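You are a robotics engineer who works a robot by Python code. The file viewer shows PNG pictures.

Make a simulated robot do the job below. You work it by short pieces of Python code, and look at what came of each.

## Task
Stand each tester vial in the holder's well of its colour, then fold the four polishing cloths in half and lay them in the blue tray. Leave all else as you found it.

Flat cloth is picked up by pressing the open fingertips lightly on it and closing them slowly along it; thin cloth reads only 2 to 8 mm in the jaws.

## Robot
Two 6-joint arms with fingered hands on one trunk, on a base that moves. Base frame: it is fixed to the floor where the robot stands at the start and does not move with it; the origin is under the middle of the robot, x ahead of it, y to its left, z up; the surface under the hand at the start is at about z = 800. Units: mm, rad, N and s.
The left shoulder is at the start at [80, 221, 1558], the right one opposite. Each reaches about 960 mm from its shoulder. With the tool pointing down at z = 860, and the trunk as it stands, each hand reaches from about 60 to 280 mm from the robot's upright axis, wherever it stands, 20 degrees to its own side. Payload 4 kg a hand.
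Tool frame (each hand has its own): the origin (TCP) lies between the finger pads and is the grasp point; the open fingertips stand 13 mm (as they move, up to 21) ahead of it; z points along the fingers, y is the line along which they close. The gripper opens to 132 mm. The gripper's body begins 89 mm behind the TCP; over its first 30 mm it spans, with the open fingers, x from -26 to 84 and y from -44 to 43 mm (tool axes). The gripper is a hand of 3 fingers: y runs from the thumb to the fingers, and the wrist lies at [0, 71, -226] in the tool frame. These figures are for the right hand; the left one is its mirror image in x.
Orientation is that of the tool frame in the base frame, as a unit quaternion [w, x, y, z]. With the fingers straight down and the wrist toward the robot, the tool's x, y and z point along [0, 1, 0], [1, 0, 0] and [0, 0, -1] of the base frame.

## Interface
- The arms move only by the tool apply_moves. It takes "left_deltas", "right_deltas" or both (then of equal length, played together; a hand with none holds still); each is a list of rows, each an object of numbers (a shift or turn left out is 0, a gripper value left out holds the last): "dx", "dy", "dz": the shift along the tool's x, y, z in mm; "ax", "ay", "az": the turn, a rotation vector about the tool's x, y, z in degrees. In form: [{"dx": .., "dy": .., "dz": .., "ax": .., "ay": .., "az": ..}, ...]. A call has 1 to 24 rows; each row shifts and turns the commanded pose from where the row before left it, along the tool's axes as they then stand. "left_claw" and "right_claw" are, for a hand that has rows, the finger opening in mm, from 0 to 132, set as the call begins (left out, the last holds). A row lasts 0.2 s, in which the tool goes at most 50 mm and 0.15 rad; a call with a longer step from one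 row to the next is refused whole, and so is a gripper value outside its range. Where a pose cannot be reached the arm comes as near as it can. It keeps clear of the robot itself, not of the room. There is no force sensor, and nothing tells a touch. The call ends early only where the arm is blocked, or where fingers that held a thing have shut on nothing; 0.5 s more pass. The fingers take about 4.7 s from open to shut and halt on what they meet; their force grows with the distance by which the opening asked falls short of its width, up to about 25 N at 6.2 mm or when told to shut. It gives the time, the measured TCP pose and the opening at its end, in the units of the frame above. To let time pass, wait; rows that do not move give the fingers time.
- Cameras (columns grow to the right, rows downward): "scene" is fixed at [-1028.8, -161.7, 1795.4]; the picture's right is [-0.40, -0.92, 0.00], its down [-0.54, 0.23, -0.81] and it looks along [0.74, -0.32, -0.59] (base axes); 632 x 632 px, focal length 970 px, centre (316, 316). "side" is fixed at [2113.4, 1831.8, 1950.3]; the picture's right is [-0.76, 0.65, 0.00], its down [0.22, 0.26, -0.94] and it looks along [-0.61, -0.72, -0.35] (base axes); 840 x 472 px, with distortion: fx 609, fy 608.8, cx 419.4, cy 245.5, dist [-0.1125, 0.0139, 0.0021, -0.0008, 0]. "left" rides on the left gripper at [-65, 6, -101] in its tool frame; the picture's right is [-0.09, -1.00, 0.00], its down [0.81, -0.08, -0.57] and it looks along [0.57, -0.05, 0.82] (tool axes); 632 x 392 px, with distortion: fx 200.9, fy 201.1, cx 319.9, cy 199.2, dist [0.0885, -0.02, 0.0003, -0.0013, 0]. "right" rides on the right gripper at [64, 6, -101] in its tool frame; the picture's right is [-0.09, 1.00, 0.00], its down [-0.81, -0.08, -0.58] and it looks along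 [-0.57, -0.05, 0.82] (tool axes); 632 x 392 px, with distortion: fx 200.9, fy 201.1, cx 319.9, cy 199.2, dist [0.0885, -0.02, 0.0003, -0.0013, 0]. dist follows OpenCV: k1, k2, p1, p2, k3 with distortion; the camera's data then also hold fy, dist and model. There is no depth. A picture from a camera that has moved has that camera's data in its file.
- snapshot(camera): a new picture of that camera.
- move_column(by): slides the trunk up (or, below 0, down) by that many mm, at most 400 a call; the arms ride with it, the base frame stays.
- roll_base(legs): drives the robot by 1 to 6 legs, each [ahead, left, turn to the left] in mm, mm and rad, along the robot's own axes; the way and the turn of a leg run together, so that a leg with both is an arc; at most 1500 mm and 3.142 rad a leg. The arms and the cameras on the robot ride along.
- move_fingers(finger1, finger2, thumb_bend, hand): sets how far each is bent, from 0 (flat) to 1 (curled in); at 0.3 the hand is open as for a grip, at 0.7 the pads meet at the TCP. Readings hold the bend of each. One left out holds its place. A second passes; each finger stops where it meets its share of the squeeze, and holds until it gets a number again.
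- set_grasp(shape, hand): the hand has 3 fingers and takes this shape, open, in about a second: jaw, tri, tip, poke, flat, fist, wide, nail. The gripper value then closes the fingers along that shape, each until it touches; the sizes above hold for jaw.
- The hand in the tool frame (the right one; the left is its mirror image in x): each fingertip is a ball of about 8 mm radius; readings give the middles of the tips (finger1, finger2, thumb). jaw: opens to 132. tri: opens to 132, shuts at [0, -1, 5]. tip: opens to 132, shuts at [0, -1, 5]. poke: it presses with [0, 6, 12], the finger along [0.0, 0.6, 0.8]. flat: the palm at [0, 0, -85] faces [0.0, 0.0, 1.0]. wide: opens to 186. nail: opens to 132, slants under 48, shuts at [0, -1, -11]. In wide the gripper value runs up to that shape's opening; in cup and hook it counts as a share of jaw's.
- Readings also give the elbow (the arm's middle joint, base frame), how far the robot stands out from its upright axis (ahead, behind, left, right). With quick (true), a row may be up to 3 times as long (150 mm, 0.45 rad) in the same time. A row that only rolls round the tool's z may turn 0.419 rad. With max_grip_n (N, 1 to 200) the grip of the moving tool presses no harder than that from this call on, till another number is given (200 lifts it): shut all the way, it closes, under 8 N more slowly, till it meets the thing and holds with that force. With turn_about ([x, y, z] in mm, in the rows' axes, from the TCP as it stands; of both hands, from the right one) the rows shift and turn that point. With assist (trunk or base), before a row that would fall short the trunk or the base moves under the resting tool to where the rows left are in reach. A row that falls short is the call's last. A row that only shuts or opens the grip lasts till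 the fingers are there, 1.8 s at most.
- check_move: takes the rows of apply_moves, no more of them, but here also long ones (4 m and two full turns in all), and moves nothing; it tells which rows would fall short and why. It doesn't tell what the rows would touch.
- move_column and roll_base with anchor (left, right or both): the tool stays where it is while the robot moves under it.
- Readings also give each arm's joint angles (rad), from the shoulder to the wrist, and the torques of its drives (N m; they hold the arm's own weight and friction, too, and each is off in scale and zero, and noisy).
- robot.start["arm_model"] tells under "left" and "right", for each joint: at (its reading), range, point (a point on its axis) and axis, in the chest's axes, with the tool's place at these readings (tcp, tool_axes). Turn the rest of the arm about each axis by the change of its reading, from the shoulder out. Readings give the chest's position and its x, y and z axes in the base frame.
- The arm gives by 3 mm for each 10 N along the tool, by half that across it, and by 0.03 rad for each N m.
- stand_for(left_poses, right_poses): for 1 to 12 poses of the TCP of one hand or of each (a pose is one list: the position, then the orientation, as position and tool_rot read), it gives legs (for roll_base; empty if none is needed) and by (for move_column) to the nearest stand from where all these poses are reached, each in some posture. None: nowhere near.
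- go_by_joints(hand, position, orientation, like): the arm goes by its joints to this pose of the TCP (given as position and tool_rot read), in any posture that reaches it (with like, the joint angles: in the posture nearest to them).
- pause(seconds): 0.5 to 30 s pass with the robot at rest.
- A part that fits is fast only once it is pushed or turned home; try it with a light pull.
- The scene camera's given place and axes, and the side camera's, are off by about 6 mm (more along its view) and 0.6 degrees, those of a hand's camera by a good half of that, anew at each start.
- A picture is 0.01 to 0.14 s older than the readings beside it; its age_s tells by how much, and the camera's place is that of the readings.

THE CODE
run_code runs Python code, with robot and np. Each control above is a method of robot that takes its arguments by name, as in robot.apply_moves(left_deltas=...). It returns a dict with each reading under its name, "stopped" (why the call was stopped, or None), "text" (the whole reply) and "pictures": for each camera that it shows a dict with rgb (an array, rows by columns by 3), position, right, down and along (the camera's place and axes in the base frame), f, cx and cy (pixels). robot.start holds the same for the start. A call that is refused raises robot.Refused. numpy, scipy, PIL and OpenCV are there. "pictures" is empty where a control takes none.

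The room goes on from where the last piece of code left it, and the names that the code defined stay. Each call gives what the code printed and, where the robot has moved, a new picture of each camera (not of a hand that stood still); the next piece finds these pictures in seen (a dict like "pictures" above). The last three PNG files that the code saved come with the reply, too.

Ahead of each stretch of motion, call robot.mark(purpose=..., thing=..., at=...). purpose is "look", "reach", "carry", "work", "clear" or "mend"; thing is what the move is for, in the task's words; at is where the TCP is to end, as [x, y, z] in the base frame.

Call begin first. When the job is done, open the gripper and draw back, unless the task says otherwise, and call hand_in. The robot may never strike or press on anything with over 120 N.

Request:
begin()

```text
The code runs in /workdir/runs/start0.
time_s: 0.0
left_position: [568.0, -7.5, 935.6]
left_tool_rot: [-0.001, 0.707, 0.707, 0.0]
left_grip_width: 132.0
left_shape: jaw
left_bend: [0.3, 0.3, 0.3]
left_fingertips: [[-11.3, 74.3, 4.7], [11.8, 74.8, 5.3], [0.1, -75.2, 3.6]]
left_joint angles: [-0.389, 0.805, 0.0, 0.384, 0.255, -1.84, 0.375]
left_joint torques: [0.28, 20.88, 0.23, 5.36, 0.26, -0.47, 0.01]
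left_elbow: [354.0, 108.0, 1326.0]
right_position: [599.7, -221.1, 942.0]
right_tool_rot: [-0.002, 0.706, 0.708, -0.001]
right_grip_width: 132.0
right_shape: jaw
right_bend: [0.3, 0.3, 0.3]
right_fingertips: [[12.3, 73.7, 4.5], [-12.3, 74.5, 5.2], [0.0, -75.4, 3.4]]
right_joint angles: [0.0, 0.675, 0.0, 0.649, 0.0, -2.023, -0.002]
right_joint torques: [0.12, 19.29, 0.48, 5.91, 0.06, -0.57, 0.16]
right_elbow: [344.0, -221.0, 1290.0]
trunk travel left (down, up): [-811.0, 29.0]
robot x, y, heading: [2.4, 2.8, 0.0]
stands out: [730.0, 290.0, 310.0, 290.0]
chest position: [5.5, -1.1, 1558.3]
chest axes: [[1.0, 0.0, -0.0035], [0.0, 1.0, 0.0007], [0.0035, -0.0007, 1.0]]
at 0 s; pictures: scene, right, left, side
```

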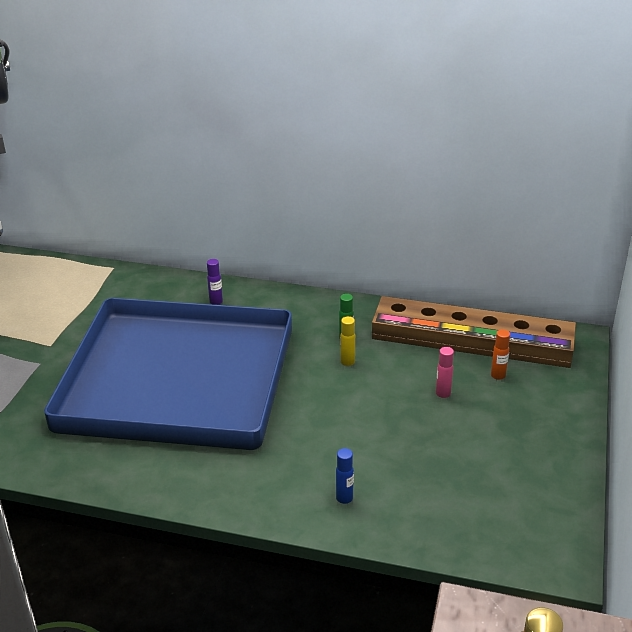

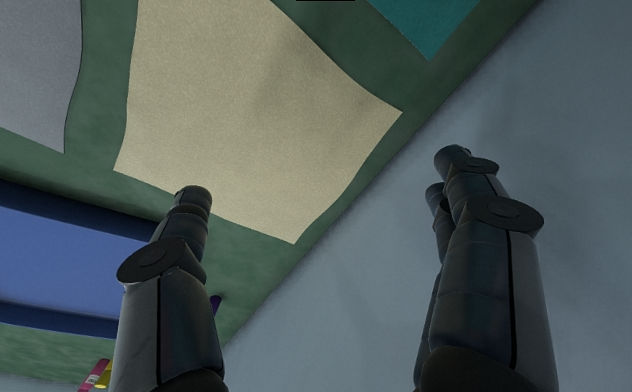

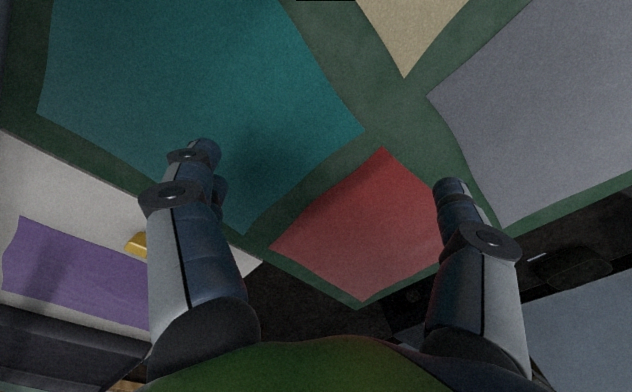

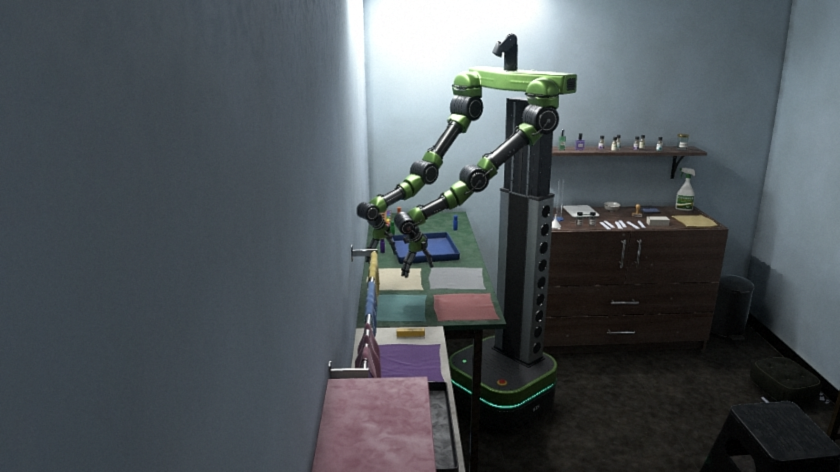

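```python
import numpy as np, cv2, json
from PIL import Image
s=robot.start
print(s.keys())
for k,v in s.items():
    if k not in('pictures','text'): print(k,v)
for c,p in s['pictures'].items():
    print(c,{k:(v if k!='rgb' else v.shape) for k,v in p.items()})
def save(name,rgb,box=None,sc=1):
    im=Image.fromarray(np.asarray(rgb).astype(np.uint8))
    if box: im=im.crop(box)
    im=im.resize((int(im.width*sc),int(im.height*sc)),Image.BICUBIC); im.save(name)
P=s['pictures']
save('a.png',P['scene']['rgb'],(320,270,600,420),5)
save('b.png',P['side']['rgb'],(330,180,530,400),5)
```

```text
dict_keys(['stopped', 'text', 'time_s', 'left_position', 'left_tool_rot', 'left_grip_width', 'left_shape', 'left_bend', 'left_fingertips', 'left_joint angles', 'left_joint torques', 'left_elbow', 'right_position', 'right_tool_rot', 'right_grip_width', 'right_shape', 'right_bend', 'right_fingertips', 'right_joint angles', 'right_joint torques', 'right_elbow', 'trunk travel left (down, up)', 'robot x, y, heading', 'stands out', 'chest position', 'chest axes', 'pictures', 'arm_model'])
stopped None
time_s 0.0
left_position [568.0, -7.5, 935.6]
left_tool_rot [-0.001, 0.707, 0.707, 0.0]
left_grip_width 132.0
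left_shape jaw
left_bend [0.3, 0.3, 0.3]
left_fingertips [[-11.3, 74.3, 4.7], [11.8, 74.8, 5.3], [0.1, -75.2, 3.6]]
left_joint angles [-0.389, 0.805, 0.0, 0.384, 0.255, -1.84, 0.375]
left_joint torques [0.28, 20.88, 0.23, 5.36, 0.26, -0.47, 0.01]
left_elbow [354.0, 108.0, 1326.0]
right_position [599.7, -221.1, 942.0]
right_tool_rot [-0.002, 0.706, 0.708, -0.001]
right_grip_width 132.0
right_shape jaw
right_bend [0.3, 0.3, 0.3]
right_fingertips [[12.3, 73.7, 4.5], [-12.3, 74.5, 5.2], [0.0, -75.4, 3.4]]
right_joint angles [0.0, 0.675, 0.0, 0.649, 0.0, -2.023, -0.002]
right_joint torques [0.12, 19.29, 0.48, 5.91, 0.06, -0.57, 0.16]
right_elbow [344.0, -221.0, 1290.0]
trunk travel left (down, up) [-811.0, 29.0]
robot x, y, heading [2.4, 2.8, 0.0]
stands out [730.0, 290.0, 310.0, 290.0]
chest position [5.5, -1.1, 1558.3]
chest axes [[1.0, 0.0, -0.0035], [0.0, 1.0, 0.0007], [0.0035, -0.0007, 1.0]]
arm_model {'left': {'at': [-0.38956, 0.80529, 0.0, 0.38415, 0.25499, -1.83975, 0.37455], 'range': [[-1.8675, 1.8675], [-1.15192, 2.16421], [0.0, 0.0], [0.03491, 2.56563], [-2.86234, 2.86234], [-2.00713, 2.00713], [-3.00197, 3.00197]], 'point': [[74.1, 222.0, 103.9], [74.5, 221.9, 0.3], [149.8, 191.0, -77.4], [349.8, 109.1, -231.1], [430.9, 75.8, -306.8], [631.0, -6.2, -392.5], [586.2, -6.2, -446.4]], 'axis': [[-0.0035, 0.0007, 1.0], [-0.3797, -0.9251, -0.0007], [0.0, 0.0, 0.0], [-0.3797, -0.9251, -0.0007], [-0.86, 0.3527, 0.3688], [-0.2814, -0.9307, 0.2338], [0.6389, 0.0001, 0.7693]], 'slides': [False, False, False, False, False, False, False], 'tcp': [561.4, -6.2, -618.5], 'tool_axes': [[0.0, 1.0, -0.0001], [1.0, 0.0, 0.0051], [0.0051, -0.0001, -1.0]]}, 'right': {'at': [-0.00035, 0.67614, 0.0, 0.65014, 0.00035, -2.02353, -0.00105], 'range': [[-1.8675, 1.8675], [-1.15192, 2.16421], [0.0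, 0.0], [0.03491, 2.56563], [-2.86234, 2.86234], [-2.00713, 2.00713], [-3.00197, 3.00197]], 'point': [[74.1, -219.7, 104.2], [74.5, -219.8, 0.6], [145.2, -219.8, -86.9], [339.7, -219.9, -267.2], [436.9, -219.9, -330.2], [662.8, -219.9, -385.7], [618.0, -219.9, -439.6]], 'axis': [[0.0035, -0.0007, -1.0], [0.0003, -1.0, 0.0007], [0.0, 0.0, 0.0], [0.0003, -1.0, 0.0007], [0.9711, 0.0001, -0.2387], [0.0002, -1.0, 0.0003], [-0.6394, -0.0004, -0.7689]], 'slides': [False, False, False, False, False, False, False], 'tcp': [593.0, -219.9, -611.7], 'tool_axes': [[-0.0011, 1.0, 0.0004], [1.0, 0.0011, 0.0044], [0.0044, 0.0004, -1.0]]}}
scene {'position': array([-1028.8,  -161.7,  1795.4]), 'right': array([-0.3976, -0.9176,  0.    ]), 'down': array([-0.5401,  0.234 , -0.8084]), 'along': array([ 0.7417, -0.3214, -0.5887]), 'f': 969.9, 'cx': 316.0, 'cy': 316.0, 'age_s': 0.029, 'rgb': (632, 632, 3)}
right {'position': array([ 606.4, -157. , 1043. ]), 'right': array([ 0.9957, -0.0926, -0.0028]), 'down': array([-0.0743, -0.8162,  0.573 ]), 'along': array([-0.0554, -0.5703, -0.8195]), 'f': 200.9, 'cx': 319.9, 'cy': 199.2, 'fy': 201.1, 'dist': array([ 0.0885, -0.02  ,  0.0003, -0.0013,  0.    ]), 'model': 'radial', 'age_s': 0.056, 'rgb': (392, 632, 3)}
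left {'position': array([ 574.7,  -71.2, 1036.7]), 'right': array([-0.9958, -0.0917,  0.0017]), 'down': array([-0.074 ,  0.8133,  0.5771]), 'along': array([-0.0543,  0.5746, -0.8166]), 'f': 200.9, 'cx': 319.9, 'cy': 199.2, 'fy': 201.1, 'dist': array([ 0.0885, -0.02  ,  0.0003, -0.0013,  0.    ]), 'model': 'radial', 'age_s': 0.037, 'rgb': (392, 632, 3)}
side {'position': array([2113.4, 1831.8, 1950.3]), 'right': array([-0.763 ,  0.6464,  0.    ]), 'down': array([ 0.2231,  0.2633, -0.9386]), 'along': array([-0.6067, -0.7161, -0.3451]), 'f': 609.0, 'cx': 419.4, 'cy': 245.5, 'fy': 608.8, 'dist': array([-0.1125,  0.0139,  0.0021, -0.0008,  0.    ]), 'model': 'radial', 'age_s': 0.051, 'rgb': (472, 840, 3)}
at 0 s; pictures: a.png, b.png
```

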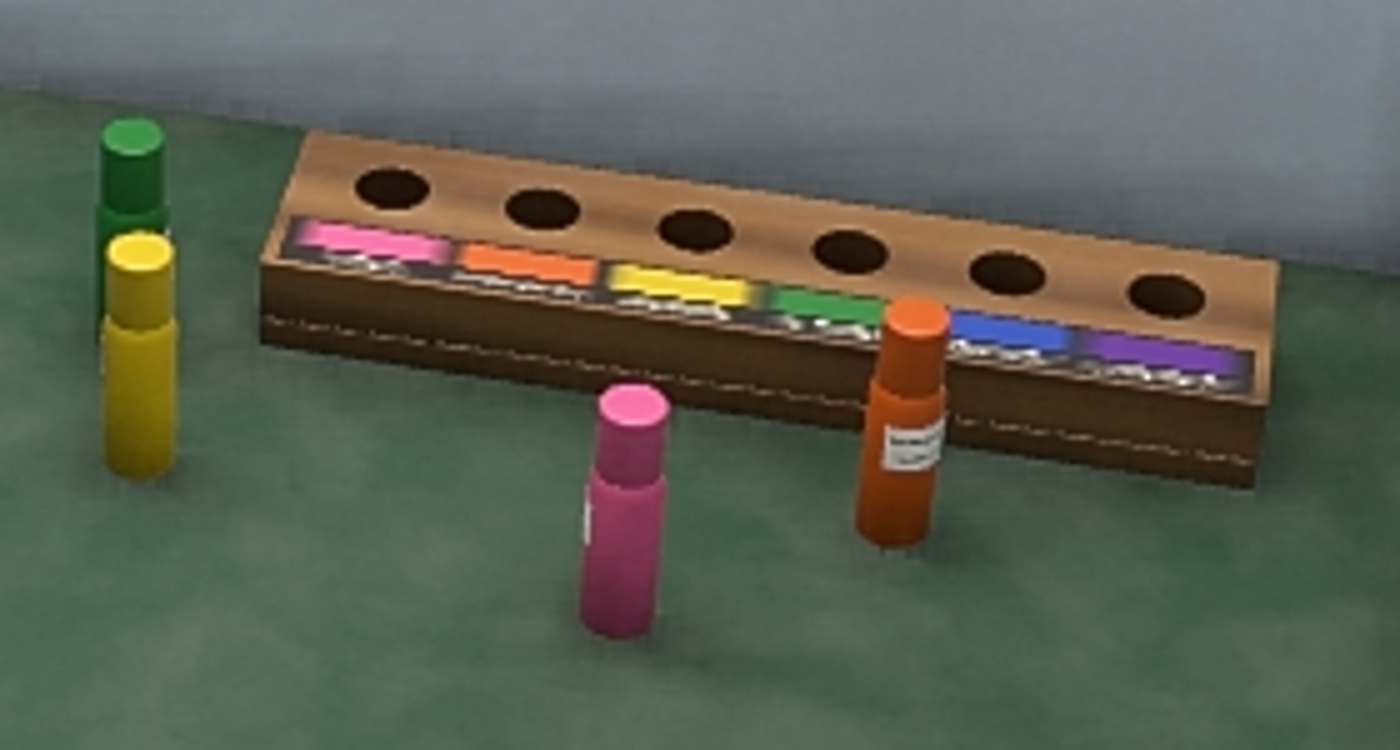

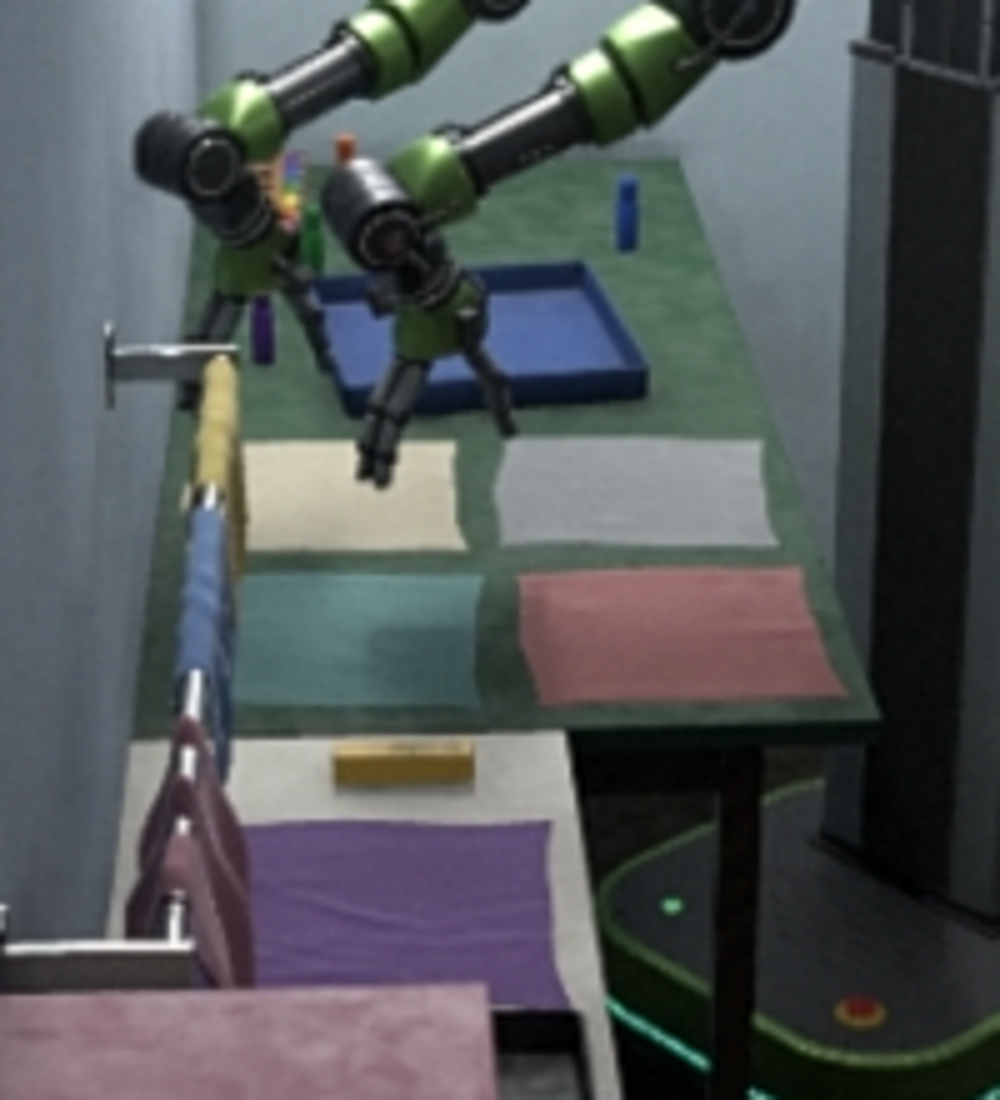

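```python
from scipy.spatial.transform import Rotation as Rot
def Kd(c):
    K=np.array([[c['f'],0,c['cx']],[0,c.get('fy',c['f']),c['cy']],[0,0,1.]])
    d=np.array(c.get('dist',np.zeros(5)),float)
    return K,d
def Rc(c): return np.array([c['right'],c['down'],c['along']],float)
def proj(c,X):
    X=np.asarray(X,float); sh=X.shape[:-1]
    Y=(X.reshape(-1,3)-c['position'])@Rc(c).T
    K,d=Kd(c)
    x=Y[:,0]/Y[:,2];y=Y[:,1]/Y[:,2];r2=x*x+y*y
    k=1+d[0]*r2+d[1]*r2**2+d[4]*r2**3
    xd=x*k+2*d[2]*x*y+d[3]*(r2+2*x*x); yd=y*k+d[2]*(r2+2*y*y)+2*d[3]*x*y
    u=np.stack([K[0,0]*xd+K[0,2],K[1,1]*yd+K[1,2]],-1)
    u[(Y[:,2]<=1)|(r2>3.6)]=-1e4
    return u.reshape(sh+(2,))
def ray(c,uv):
    K,d=Kd(c)
    p=cv2.undistortPointsIter(np.array(uv,float).reshape(-1,1,2),K,d,None,None,(cv2.TERM_CRITERIA_COUNT|cv2.TERM_CRITERIA_EPS,100,1e-10)).reshape(-1,2)
    v=np.c_[p,np.ones(len(p))]@Rc(c)
    v/=np.linalg.norm(v,axis=1)[:,None]
    return v if np.ndim(uv)>1 else v[0]
def onz(c,uv,z):
    v=ray(c,uv); t=(z-c['position'][2])/v[...,2]
    return c['position']+v*np.asarray(t)[...,None]
def tri(obs):
    A=np.zeros((3,3));b=np.zeros(3)
    for c,uv in obs:
        v=ray(c,uv);M=np.eye(3)-np.outer(v,v);A+=M;b+=M@c['position']
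    X=np.linalg.solve(A,b)
    return X,[np.round(proj(c,X)-uv,1) for c,uv in obs]
np.set_printoptions(precision=1,suppress=True,linewidth=150)
sc=P['scene'];sd=P['side']
print('scene table front edge',onz(sc,[[0,489],[300,549],[603,606]],800))
print('scene table back edge',onz(sc,[[0,245],[300,285],[610,325]],800))
print('side table',onz(sd,[[330+878/5,180+718/5],[330+680/5,180+158/5],[330+135/5,180+735/5]],800))
print('right wall edge',onz(P['right'],[[540,3],[400,150],[230,345]],800))
print('beige corners R',onz(P['right'],[[402,112],[294,244],[114,170]],800))
print('beige corners scene',onz(sc,[[113,268],[51,345]],800))
print(tri([(P['right'],(294,244)),(sc,(113,268))]),tri([(P['right'],(114,170)),(sc,(51,345)),(sd,(330+455/5,180+441/5))]))
print(tri([(P['right'],(64,153)),(sc,(39,365)),(sd,(330+507/5,180+440/5))]))
print(tri([(P['left'],(404,78)),(sd,(330+467/5,180+550/5))]))
```

```text
scene table front edge [[  23.7 -135.5  800. ]
 [-242.4 -479.6  800. ]
 [-474.3 -788.6  800. ]]
scene table back edge [[  683.3  -236.1   800. ]
 [  325.   -716.5   800. ]
 [   -0.1 -1159.1   800. ]]
side table [[ 418.6  374.2  800. ]
 [-549.2 -845.1  800. ]
 [ 896.2    7.1  800. ]]
right wall edge [[ 790.7 -144.9  800. ]
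 [ 695.9 -261.   800. ]
 [ 302.2 -785.2  800. ]]
beige corners R [[ 691.7 -217.   800. ]
 [ 536.4 -416.4  800. ]
 [ 334.9 -257.6  800. ]]
beige corners scene [[ 516.2 -417.4  800. ]
 [ 326.  -265.1  800. ]]
(array([ 533.6, -422. ,  791.2]), [array([-0.5, -1.5]), array([ 0.8, -1.2])]) (array([ 326.5, -264. ,  805.5]), [array([-7.,  7.]), array([-1.3, -2.5]), array([0.2, 2.6])])
(array([ 282.9, -237.1,  803.6]), [array([-9.3,  6. ]), array([-0.5, -2.6]), array([0.1, 2.6])])
(array([494.1, -57.1, 821.9]), [array([3. , 2.9]), array([-0.8,  0.3])])
at 0 s; pictures: none, as the robot has not moved
```

```python
TH=np.radians(-37.3)
ea=np.array([np.cos(TH),np.sin(TH),0]);eb=np.array([-np.sin(TH),np.cos(TH),0]);ez=np.array([0,0,1.])
RT=np.array([ea,eb,ez])
def T(X): return np.asarray(X,float)@RT.T
def W(X): return np.asarray(X,float)@RT
def top(c,a0,a1,b0,b1,z=800,s=1.,grid=50,marks=()):
    # picture: up=+a, left=+b
    nb=int((b1-b0)*s);na=int((a1-a0)*s)
    B,A=np.meshgrid(b1-(np.arange(nb)+.5)/s,a1-(np.arange(na)+.5)/s)
    X=W(np.stack([A,B,np.full_like(A,z)],-1))
    u=proj(c,X).astype(np.float32)
    im=cv2.remap(np.asarray(c['rgb']).astype(np.uint8),u[...,0],u[...,1],cv2.INTER_CUBIC)
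    im=np.ascontiguousarray(im)
    if grid:
        ov=im.copy()
        for a in range(int(np.ceil(a0/grid))*grid,int(a1),grid):
            y=int((a1-a)*s);cv2.line(ov,(0,y),(nb,y),(255,255,255),1);cv2.putText(im,str(a),(2,y-2),0,.4,(255,255,0),1);cv2.putText(ov,str(a),(2,y-2),0,.4,(255,255,0),1)
        for b in range(int(np.ceil(b0/grid))*grid,int(b1),grid):
            x=int((b1-b)*s);cv2.line(ov,(x,0),(x,na),(255,255,255),1);cv2.putText(im,str(b),(x+2,12),0,.4,(255,255,0),1);cv2.putText(ov,str(b),(x+2,12),0,.4,(255,255,0),1)
        im=cv2.addWeighted(im,.75,ov,.25,0)
    for m in marks:
        cv2.drawMarker(im,(int((b1-m[1])*s),int((a1-m[0])*s)),(255,0,0),cv2.MARKER_CROSS,9,1)
    return im
def sv(n,im): Image.fromarray(im).save(n)
sv('a.png',np.vstack([top(sc,0,800,-1000,700,grid=100,s=.8),top(sd,0,800,-1000,700,grid=100,s=.8)]))
sv('b.png',np.vstack([top(P['right'],0,800,-500,700,grid=100),top(P['left'],0,800,-500,700,grid=100)]))
save('c.png',sd['rgb'],(420,100,840,472),3)
```

```text
at 0 s; pictures: a.png, b.png, c.png
```

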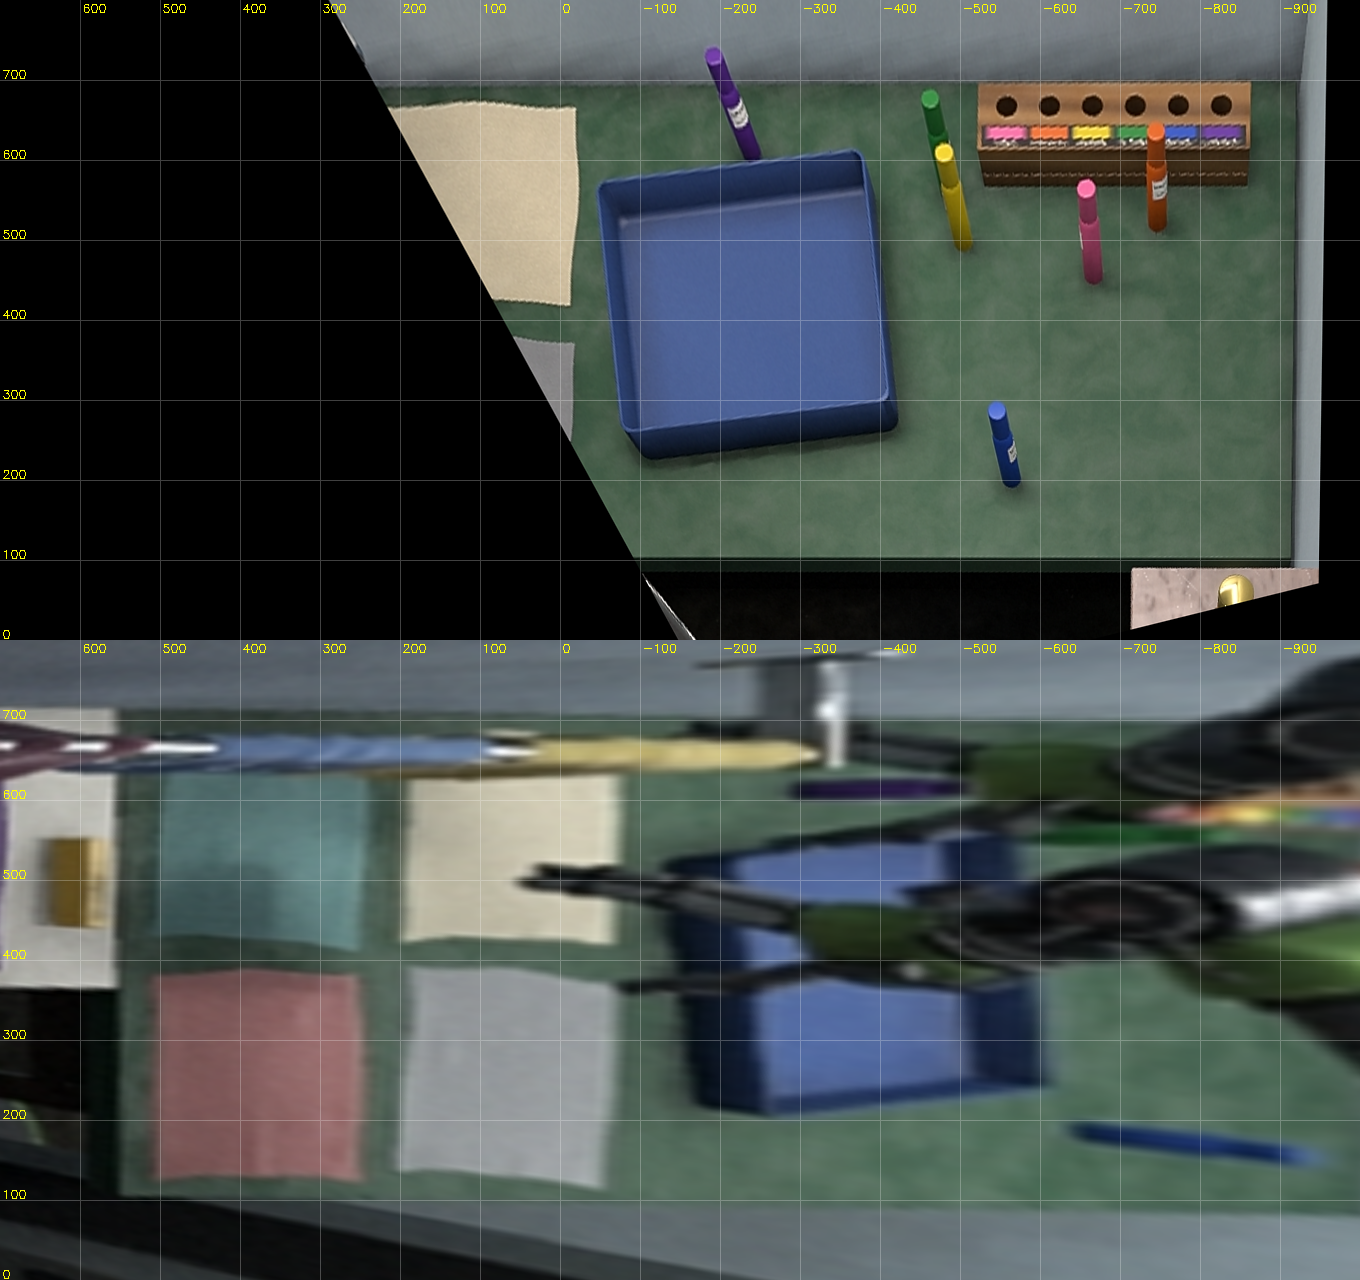

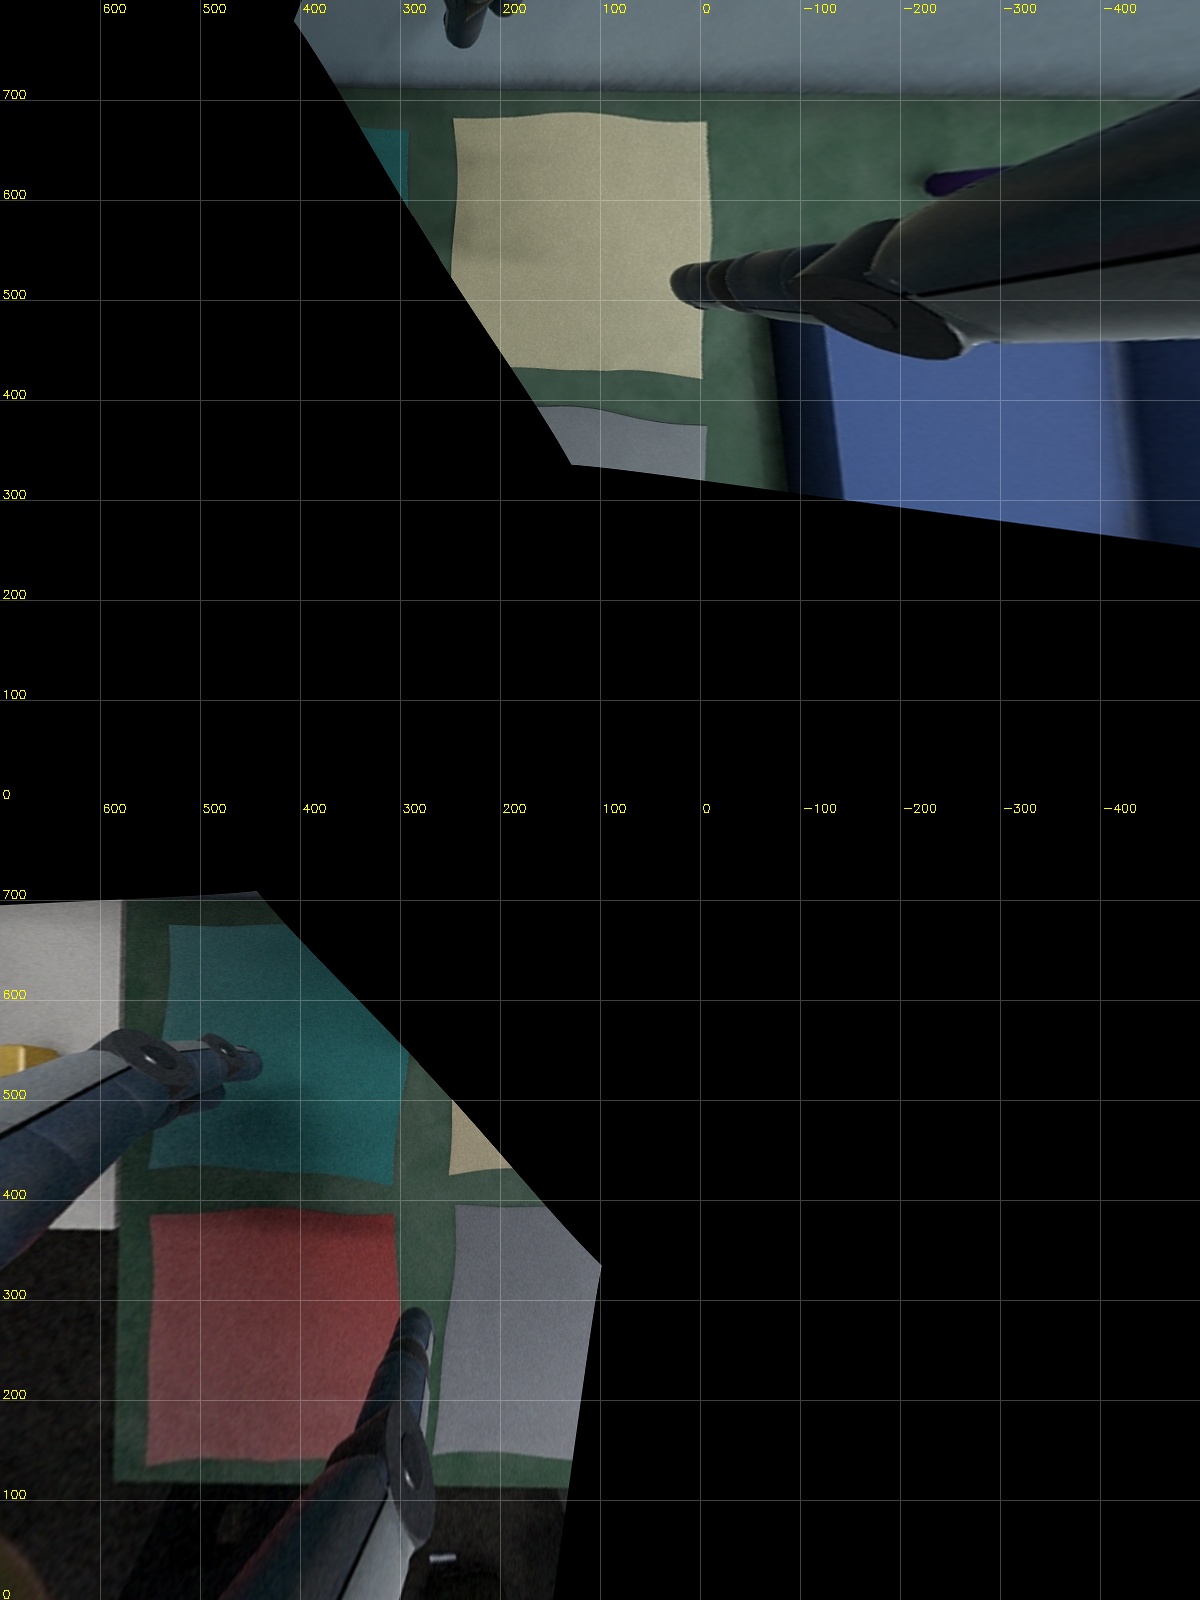

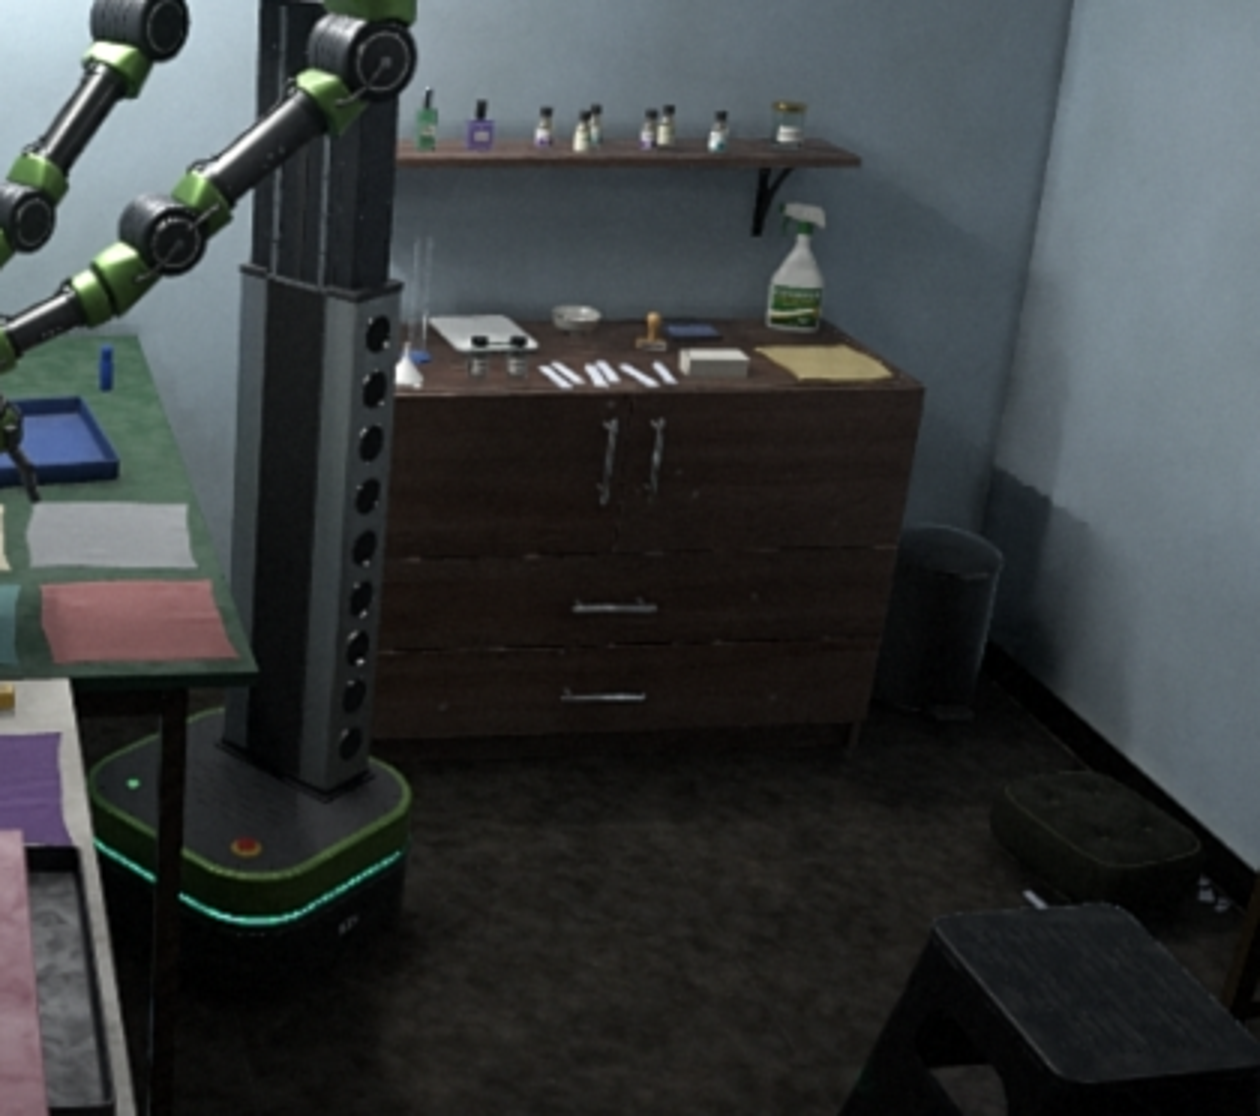

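```python
def onb(c,uv,b):
    v=T(ray(c,uv));p=T(c['position']);return p+v*np.asarray((b-p[1])/v[...,1])[...,None]
def ona(c,uv,a):
    v=T(ray(c,uv));p=T(c['position']);return p+v*np.asarray((a-p[0])/v[...,0])[...,None]
q=lambda x,y:(420+x/3,100+y/3)
print('cab floor',T(onz(sd,[q(858,748),q(380,770)],0)))
print('room corner floor',T(onz(sd,[q(985,680)],0)))
print('cab top back right',onb(sd,[q(828,319)],-920),'shelf back',onb(sd,[q(822,139)],-920))
print('leg',T(onz(sd,[q(160,1100)],0)),onb(sd,[q(163,700),q(187,700)],545))
print('base',T(onz(sd,[q(90,770),q(410,790),q(240,880)],250)))
for z in (800,850,900): print(z,T(onz(sd,[q(922,386),q(395,393),q(828,319)],z)))
for z in (1100,1200,1300): print(z,T(onz(sd,[q(860,156),q(822,139)],z)),T(onz(sc,[(440,583)],z)))
print('scene cam',T(sc['position']))
save('a.png',sd['rgb'],(420,270,600,472),5)
save('b.png',P['left']['rgb'],(316,196,632,392),4)
save('c.png',sc['rgb'],(0,432,632,632),2)
AM=s['arm_model']
def fk(h,qq,full=False):
    m=AM[h];R=np.eye(3);t=np.zeros(3);pts=[];axs=[]
    for i in range(7):
        p=np.array(m['point'][i]);ax=np.array(m['axis'][i])
        pts.append(R@p+t)
        if i==2: axs.append(np.zeros(3));continue
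        ax=ax/np.linalg.norm(ax);axs.append(R@ax)
        Ri=Rot.from_rotvec(ax*(qq[i]-m['at'][i])).as_matrix()
        t=t+R@(p-Ri@p);R=R@Ri
    X=R@np.array(m['tcp'])+t;Rt=R@np.array(m['tool_axes']).T
    return (X,Rt,np.array(pts),np.array(axs)) if full else (X,Rt)
def ik(h,X,R,q0,it=60):
    qq=np.array(q0,float);rg=np.array(AM[h]['range'])
    for k in range(it):
        x,r,pts,axs=fk(h,qq,True)
        e=np.r_[X-x,200*Rot.from_matrix(R@r.T).as_rotvec()]
        if np.linalg.norm(e)<.3: break
        J=np.r_[np.cross(axs,x-pts).T,200*axs.T]
        d=J.T@np.linalg.solve(J@J.T+100*np.eye(6),e)
        d*=min(1,.4/np.abs(d).max());qq=np.clip(qq+d,rg[:,0],rg[:,1])
    return qq,np.linalg.norm(e)
def Rdown(psi,tilt=0,roll=0):
    # tool in T frame: y azimuth psi (deg); tilt: about tool x; roll about tool y
    p=np.radians(psi);y=np.array([np.cos(p),np.sin(p),0]);z=-ez
    return np.array([np.cross(y,z),y,z]).T@Rot.from_euler('XY',[tilt,roll],degrees=True).as_matrix()
def toChest(stand,X,R):
    a,b,hd,zc=stand;Rz=Rot.from_euler('z',hd,degrees=True).as_matrix()
    return Rz.T@(np.array(X,float)-[a,b,zc])-[3,-3,0],Rz.T@R
def ikT(h,stand,X,R,q0):
    x,r=toChest(stand,X,R);return ik(h,x,r,q0)
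print(T(s['right_position']),T(s['left_position']))
```

```text
cab floor [[-1457.   -523.4     0. ]
 [ -392.7  -512.8     0. ]]
room corner floor [[-1921.6  -802.      0. ]]
cab top back right [[-1442.9  -920.    845.6]] shelf back [[-1369.2  -920.   1244.8]]
leg [[198.6 463.2   0. ]] [[232.2 545.  755.9]
 [199.1 545.  754.8]]
base [[ 256.2 -128.6  250. ]
 [-305.9  -24.1  250. ]
 [  45.7  234.5  250. ]]
800 [[-1493.5  -593.5   800. ]
 [ -382.3  -594.3   800. ]
 [-1526.  -1070.9   800. ]]
850 [[-1403.7  -448.7   850. ]
 [ -340.8  -449.5   850. ]
 [-1434.8  -905.3   850. ]]
900 [[-1314.   -303.9   900. ]
 [ -299.4  -304.6   900. ]
 [-1343.7  -739.8   900. ]]
1100 [[-1760.5 -1457.3  1100. ]
 [-1767.5 -1670.9  1100. ]] [[-156.3 -725.7 1100. ]]
1200 [[-1486.2  -963.9  1200. ]
 [-1492.5 -1152.4  1200. ]] [[-237.4 -729.5 1200. ]]
1300 [[-1212.   -470.6  1300. ]
 [-1217.4  -633.9  1300. ]] [[-318.5 -733.3 1300. ]]
scene cam [-720.4 -752.1 1795.4]
[611.  187.5 942. ] [456.4 338.2 935.6]
at 0 s; pictures: a.png, b.png, c.png
```

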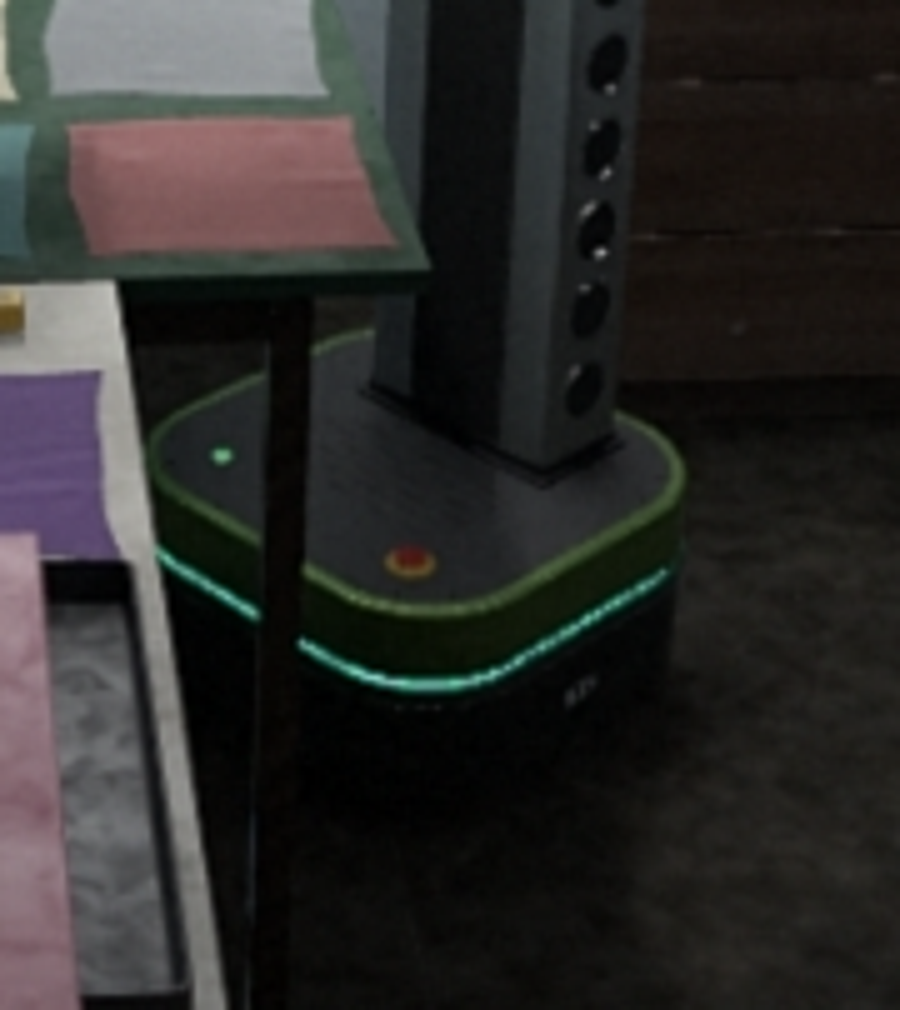

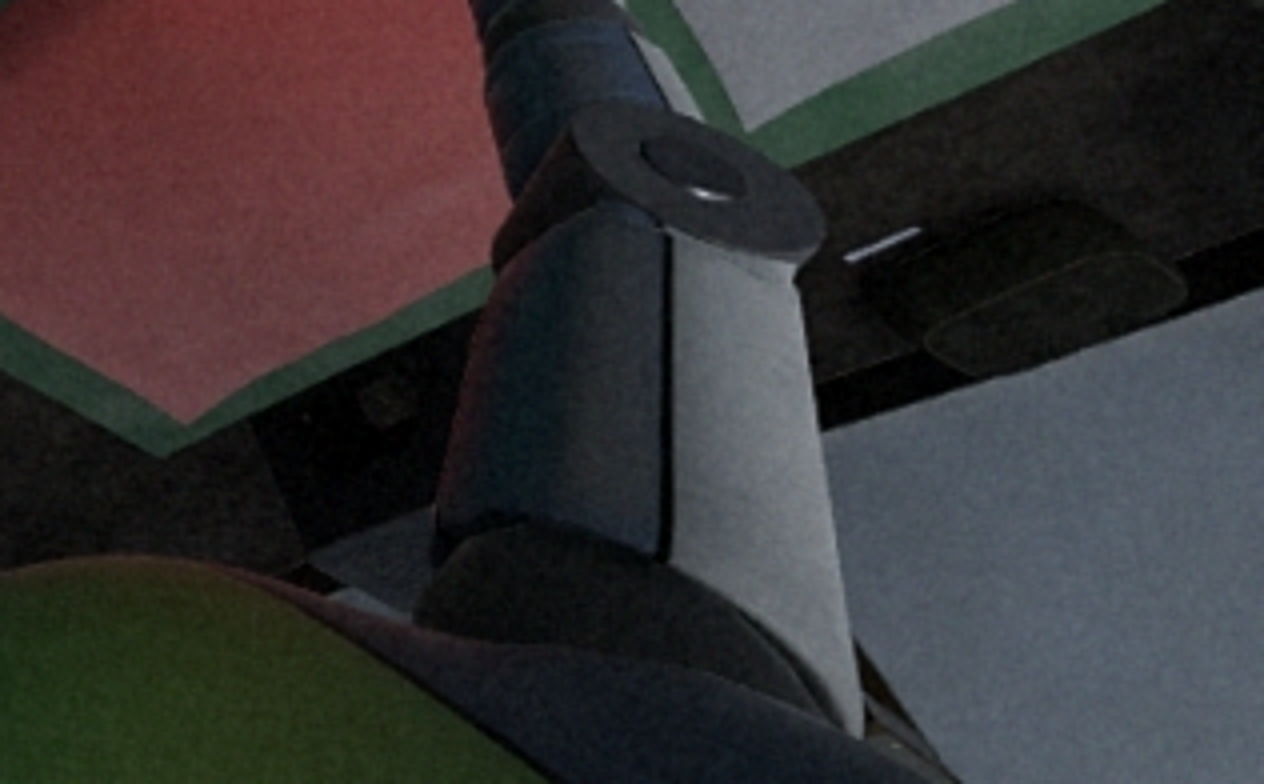

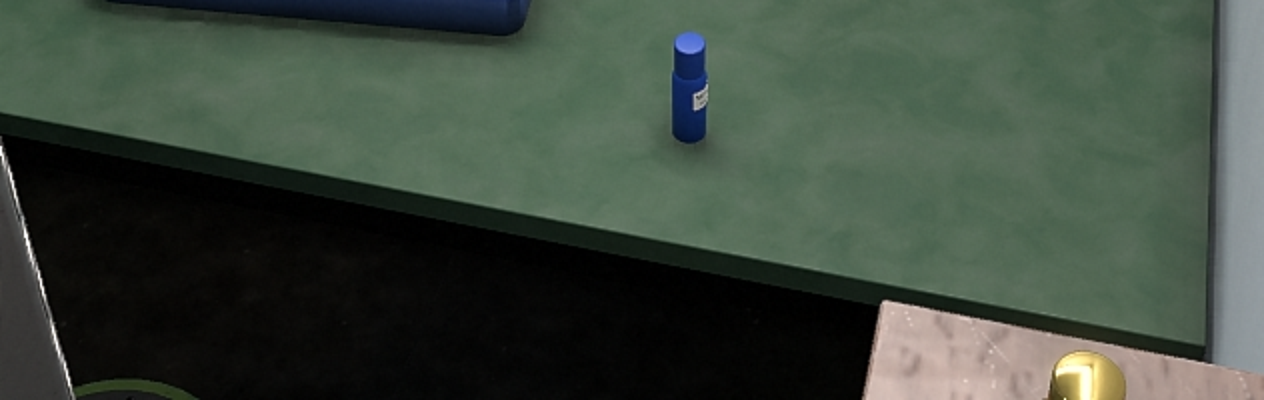

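```python
z5=lambda x,y:(320+(x+.5)/5-.5,270+(y+.5)/5-.5)
wl=[z5(392,188),z5(543,209),z5(696,230),z5(851,252),z5(1008,274),z5(1167,296)]
fb=T(onz(sc,[z5(261,343),z5(1254,489)],800));print('holder bottom front',fb)
print('top front',ona(sc,[z5(260,260),z5(1270,403)],fb[:,0].mean()))
zt=ona(sc,[z5(260,260),z5(1270,403)],fb[:,0].mean())[:,2].mean()
print('wells',T(onz(sc,wl,zt)),'back',T(onz(sc,[z5(310,130),z5(1280,263)],zt)))
for n,bt,tp in [('yellow',z5(139,458),z5(141,251)),('pink',z5(619,615),z5(634,404)),('orange',z5(893,526),z5(917,317)),('blue',(344.3,497.5),(344.5,453.5))]:
    B=T(onz(sc,bt,800));print(n,B,ona(sc,tp,B[0]))
for n,tp in [('green',z5(134,136)),('purple',(212.5,262.5))]: print(n,T(onz(sc,tp,885)))
np.set_printoptions(precision=2)
pts={'purple':(612,-240),'green':(565,-490),'yellow':(500,-505),'pink':(460,-667),'orange':(525,-748),'blue':(205,-565),'w0':(615,-565),'w5':(615,-822)}
for stand in [(0,-150,0,1450),(0,-150,0,1380),(0,-130,-15,1450)]:
  for psi in (115,):
    print(stand,psi)
    for n,p in pts.items():
        o=[]
        for z in (875,990):
            qq,e=ikT('right',stand,(*p,z),Rdown(psi),[0,.5,0,1,0.7,-1.3,-2])
            o.append(f'{qq} {e:.0f}')
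        print(n,o)
```

```text
holder bottom front [[ 567.3 -531.2  800. ]
 [ 567.9 -859.8  800. ]]
top front [[ 567.6 -529.6  834.3]
 [ 567.6 -859.4  835.7]]
wells [[ 618.1 -565.4  835. ]
 [ 618.3 -617.2  835. ]
 [ 618.6 -669.   835. ]
 [ 618.5 -720.9  835. ]
 [ 618.6 -772.8  835. ]
 [ 618.9 -824.7  835. ]] back [[ 645.4 -531.8  835. ]
 [ 646.6 -860.4  835. ]]
yellow [ 496.7 -504.5  800. ] [ 496.7 -503.5  884. ]
pink [ 455.9 -668.   800. ] [ 455.9 -666.1  883.9]
orange [ 520.8 -747.6  800. ] [ 520.8 -745.8  884. ]
blue [ 200.8 -565.   800. ] [ 200.8 -563.8  883.9]
green [ 557.1 -487.9  885. ]
purple [ 602.6 -241.4  885. ]
(0, -150, 0, 1450) 115
purple ['[-0.37  0.45  0.    1.14 -0.69 -1.55 -1.63] 0', '[-0.37  0.48  0.    1.44 -0.72 -1.79 -1.84] 0']
green ['[ 0.12  0.21  0.    1.49 -0.6  -1.34 -2.09] 0', '[ 0.12  0.27  0.    1.76 -0.58 -1.61 -2.27] 0']
yellow ['[ 0.17  0.04  0.    1.7  -0.57 -1.34 -2.16] 0', '[ 0.17  0.11  0.    1.96 -0.56 -1.62 -2.34] 0']
pink ['[ 0.58  0.1   0.    1.63 -0.38 -1.15 -2.53] 0', '[ 0.58  0.17  0.    1.89 -0.35 -1.45 -2.65] 0']
orange ['[ 0.64  0.38  0.    1.24 -0.37 -1.03 -2.56] 0', '[ 0.64  0.42  0.    1.53 -0.32 -1.33 -2.67] 0']
blue ['[ 0.92 -0.61  0.    2.23 -0.17 -0.94 -2.88] 0', '[ 0.92 -0.56  0.    2.55 -0.14 -1.3  -2.94] 0']
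w0 ['[ 0.25  0.39  0.    1.23 -0.56 -1.2  -2.16] 0', '[ 0.25  0.43  0.    1.51 -0.52 -1.47 -2.33] 0']
w5 ['[ 0.65  1.01  0.    0.11 -0.59 -0.56 -2.25] 6', '[ 0.65  0.79  0.    0.9  -0.35 -1.08 -2.59] 0']
(0, -150, 0, 1380) 115
purple ['[-0.37  0.45  0.    1.34 -0.7  -1.7  -1.76] 0', '[-0.37  0.54  0.    1.55 -0.75 -1.92 -1.97] 0']
green ['[ 0.12  0.23  0.    1.67 -0.58 -1.5  -2.2 ] 0', '[ 0.12  0.35  0.    1.86 -0.59 -1.76 -2.37] 0']
yellow ['[ 0.17  0.07  0.    1.87 -0.56 -1.51 -2.27] 0', '[ 0.17  0.2   0.    2.07 -0.57 -1.79 -2.45] 0']
pink ['[ 0.58  0.13  0.    1.8  -0.36 -1.33 -2.61] 0', '[ 0.58  0.26  0.    2.   -0.35 -1.64 -2.72] 0']
orange ['[ 0.64  0.39  0.    1.43 -0.33 -1.21 -2.63] 0', '[ 0.64  0.49  0.    1.64 -0.31 -1.49 -2.73] 0']
blue ['[ 0.92 -0.6   0.    2.43 -0.15 -1.15 -2.92] 0', '[ 0.92 -0.46  0.    2.57 -0.14 -1.58 -2.98] 63']
w0 ['[ 0.25  0.4   0.    1.42 -0.53 -1.37 -2.27] 0', '[ 0.25  0.49  0.    1.62 -0.52 -1.63 -2.42] 0']
w5 ['[ 0.65  0.8   0.    0.74 -0.38 -0.94 -2.53] 0', '[ 0.65  0.81  0.    1.06 -0.32 -1.25 -2.65] 0']
(0, -130, -15, 1450) 115
purple ['[-0.59  0.66  0.    0.79 -0.7  -1.41 -1.58] 0', '[-0.59  0.64  0.    1.17 -0.7  -1.68 -1.81] 0']
green ['[-0.15  0.39  0.    1.24 -0.61 -1.28 -2.05] 0', '[-0.15  0.42  0.    1.52 -0.58 -1.54 -2.23] 0']
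yellow ['[-0.1   0.21  0.    1.5  -0.58 -1.31 -2.13] 0', '[-0.1   0.26  0.    1.76 -0.56 -1.58 -2.31] 0']
pink ['[ 0.26  0.25  0.    1.43 -0.42 -1.13 -2.46] 0', '[ 0.26  0.31  0.    1.7  -0.38 -1.42 -2.59] 0']
orange ['[ 0.33  0.57  0.    0.95 -0.43 -0.94 -2.45] 0', '[ 0.33  0.57  0.    1.28 -0.36 -1.25 -2.59] 0']
blue ['[ 0.45 -0.47  0.    2.16 -0.31 -1.05 -2.65] 0', '[ 0.45 -0.41  0.    2.46 -0.27 -1.4  -2.76] 0']
w0 ['[-0.03  0.61  0.    0.89 -0.6  -1.1  -2.07] 0', '[-0.03  0.6   0.    1.23 -0.54 -1.38 -2.26] 0']
w5 ['[ 0.34  1.08  0.    0.03 -0.52 -0.53 -2.29] 58', '[ 0.34  1.09  0.    0.31 -0.45 -0.82 -2.41] 9']
at 0 s; pictures: none, as the robot has not moved
```

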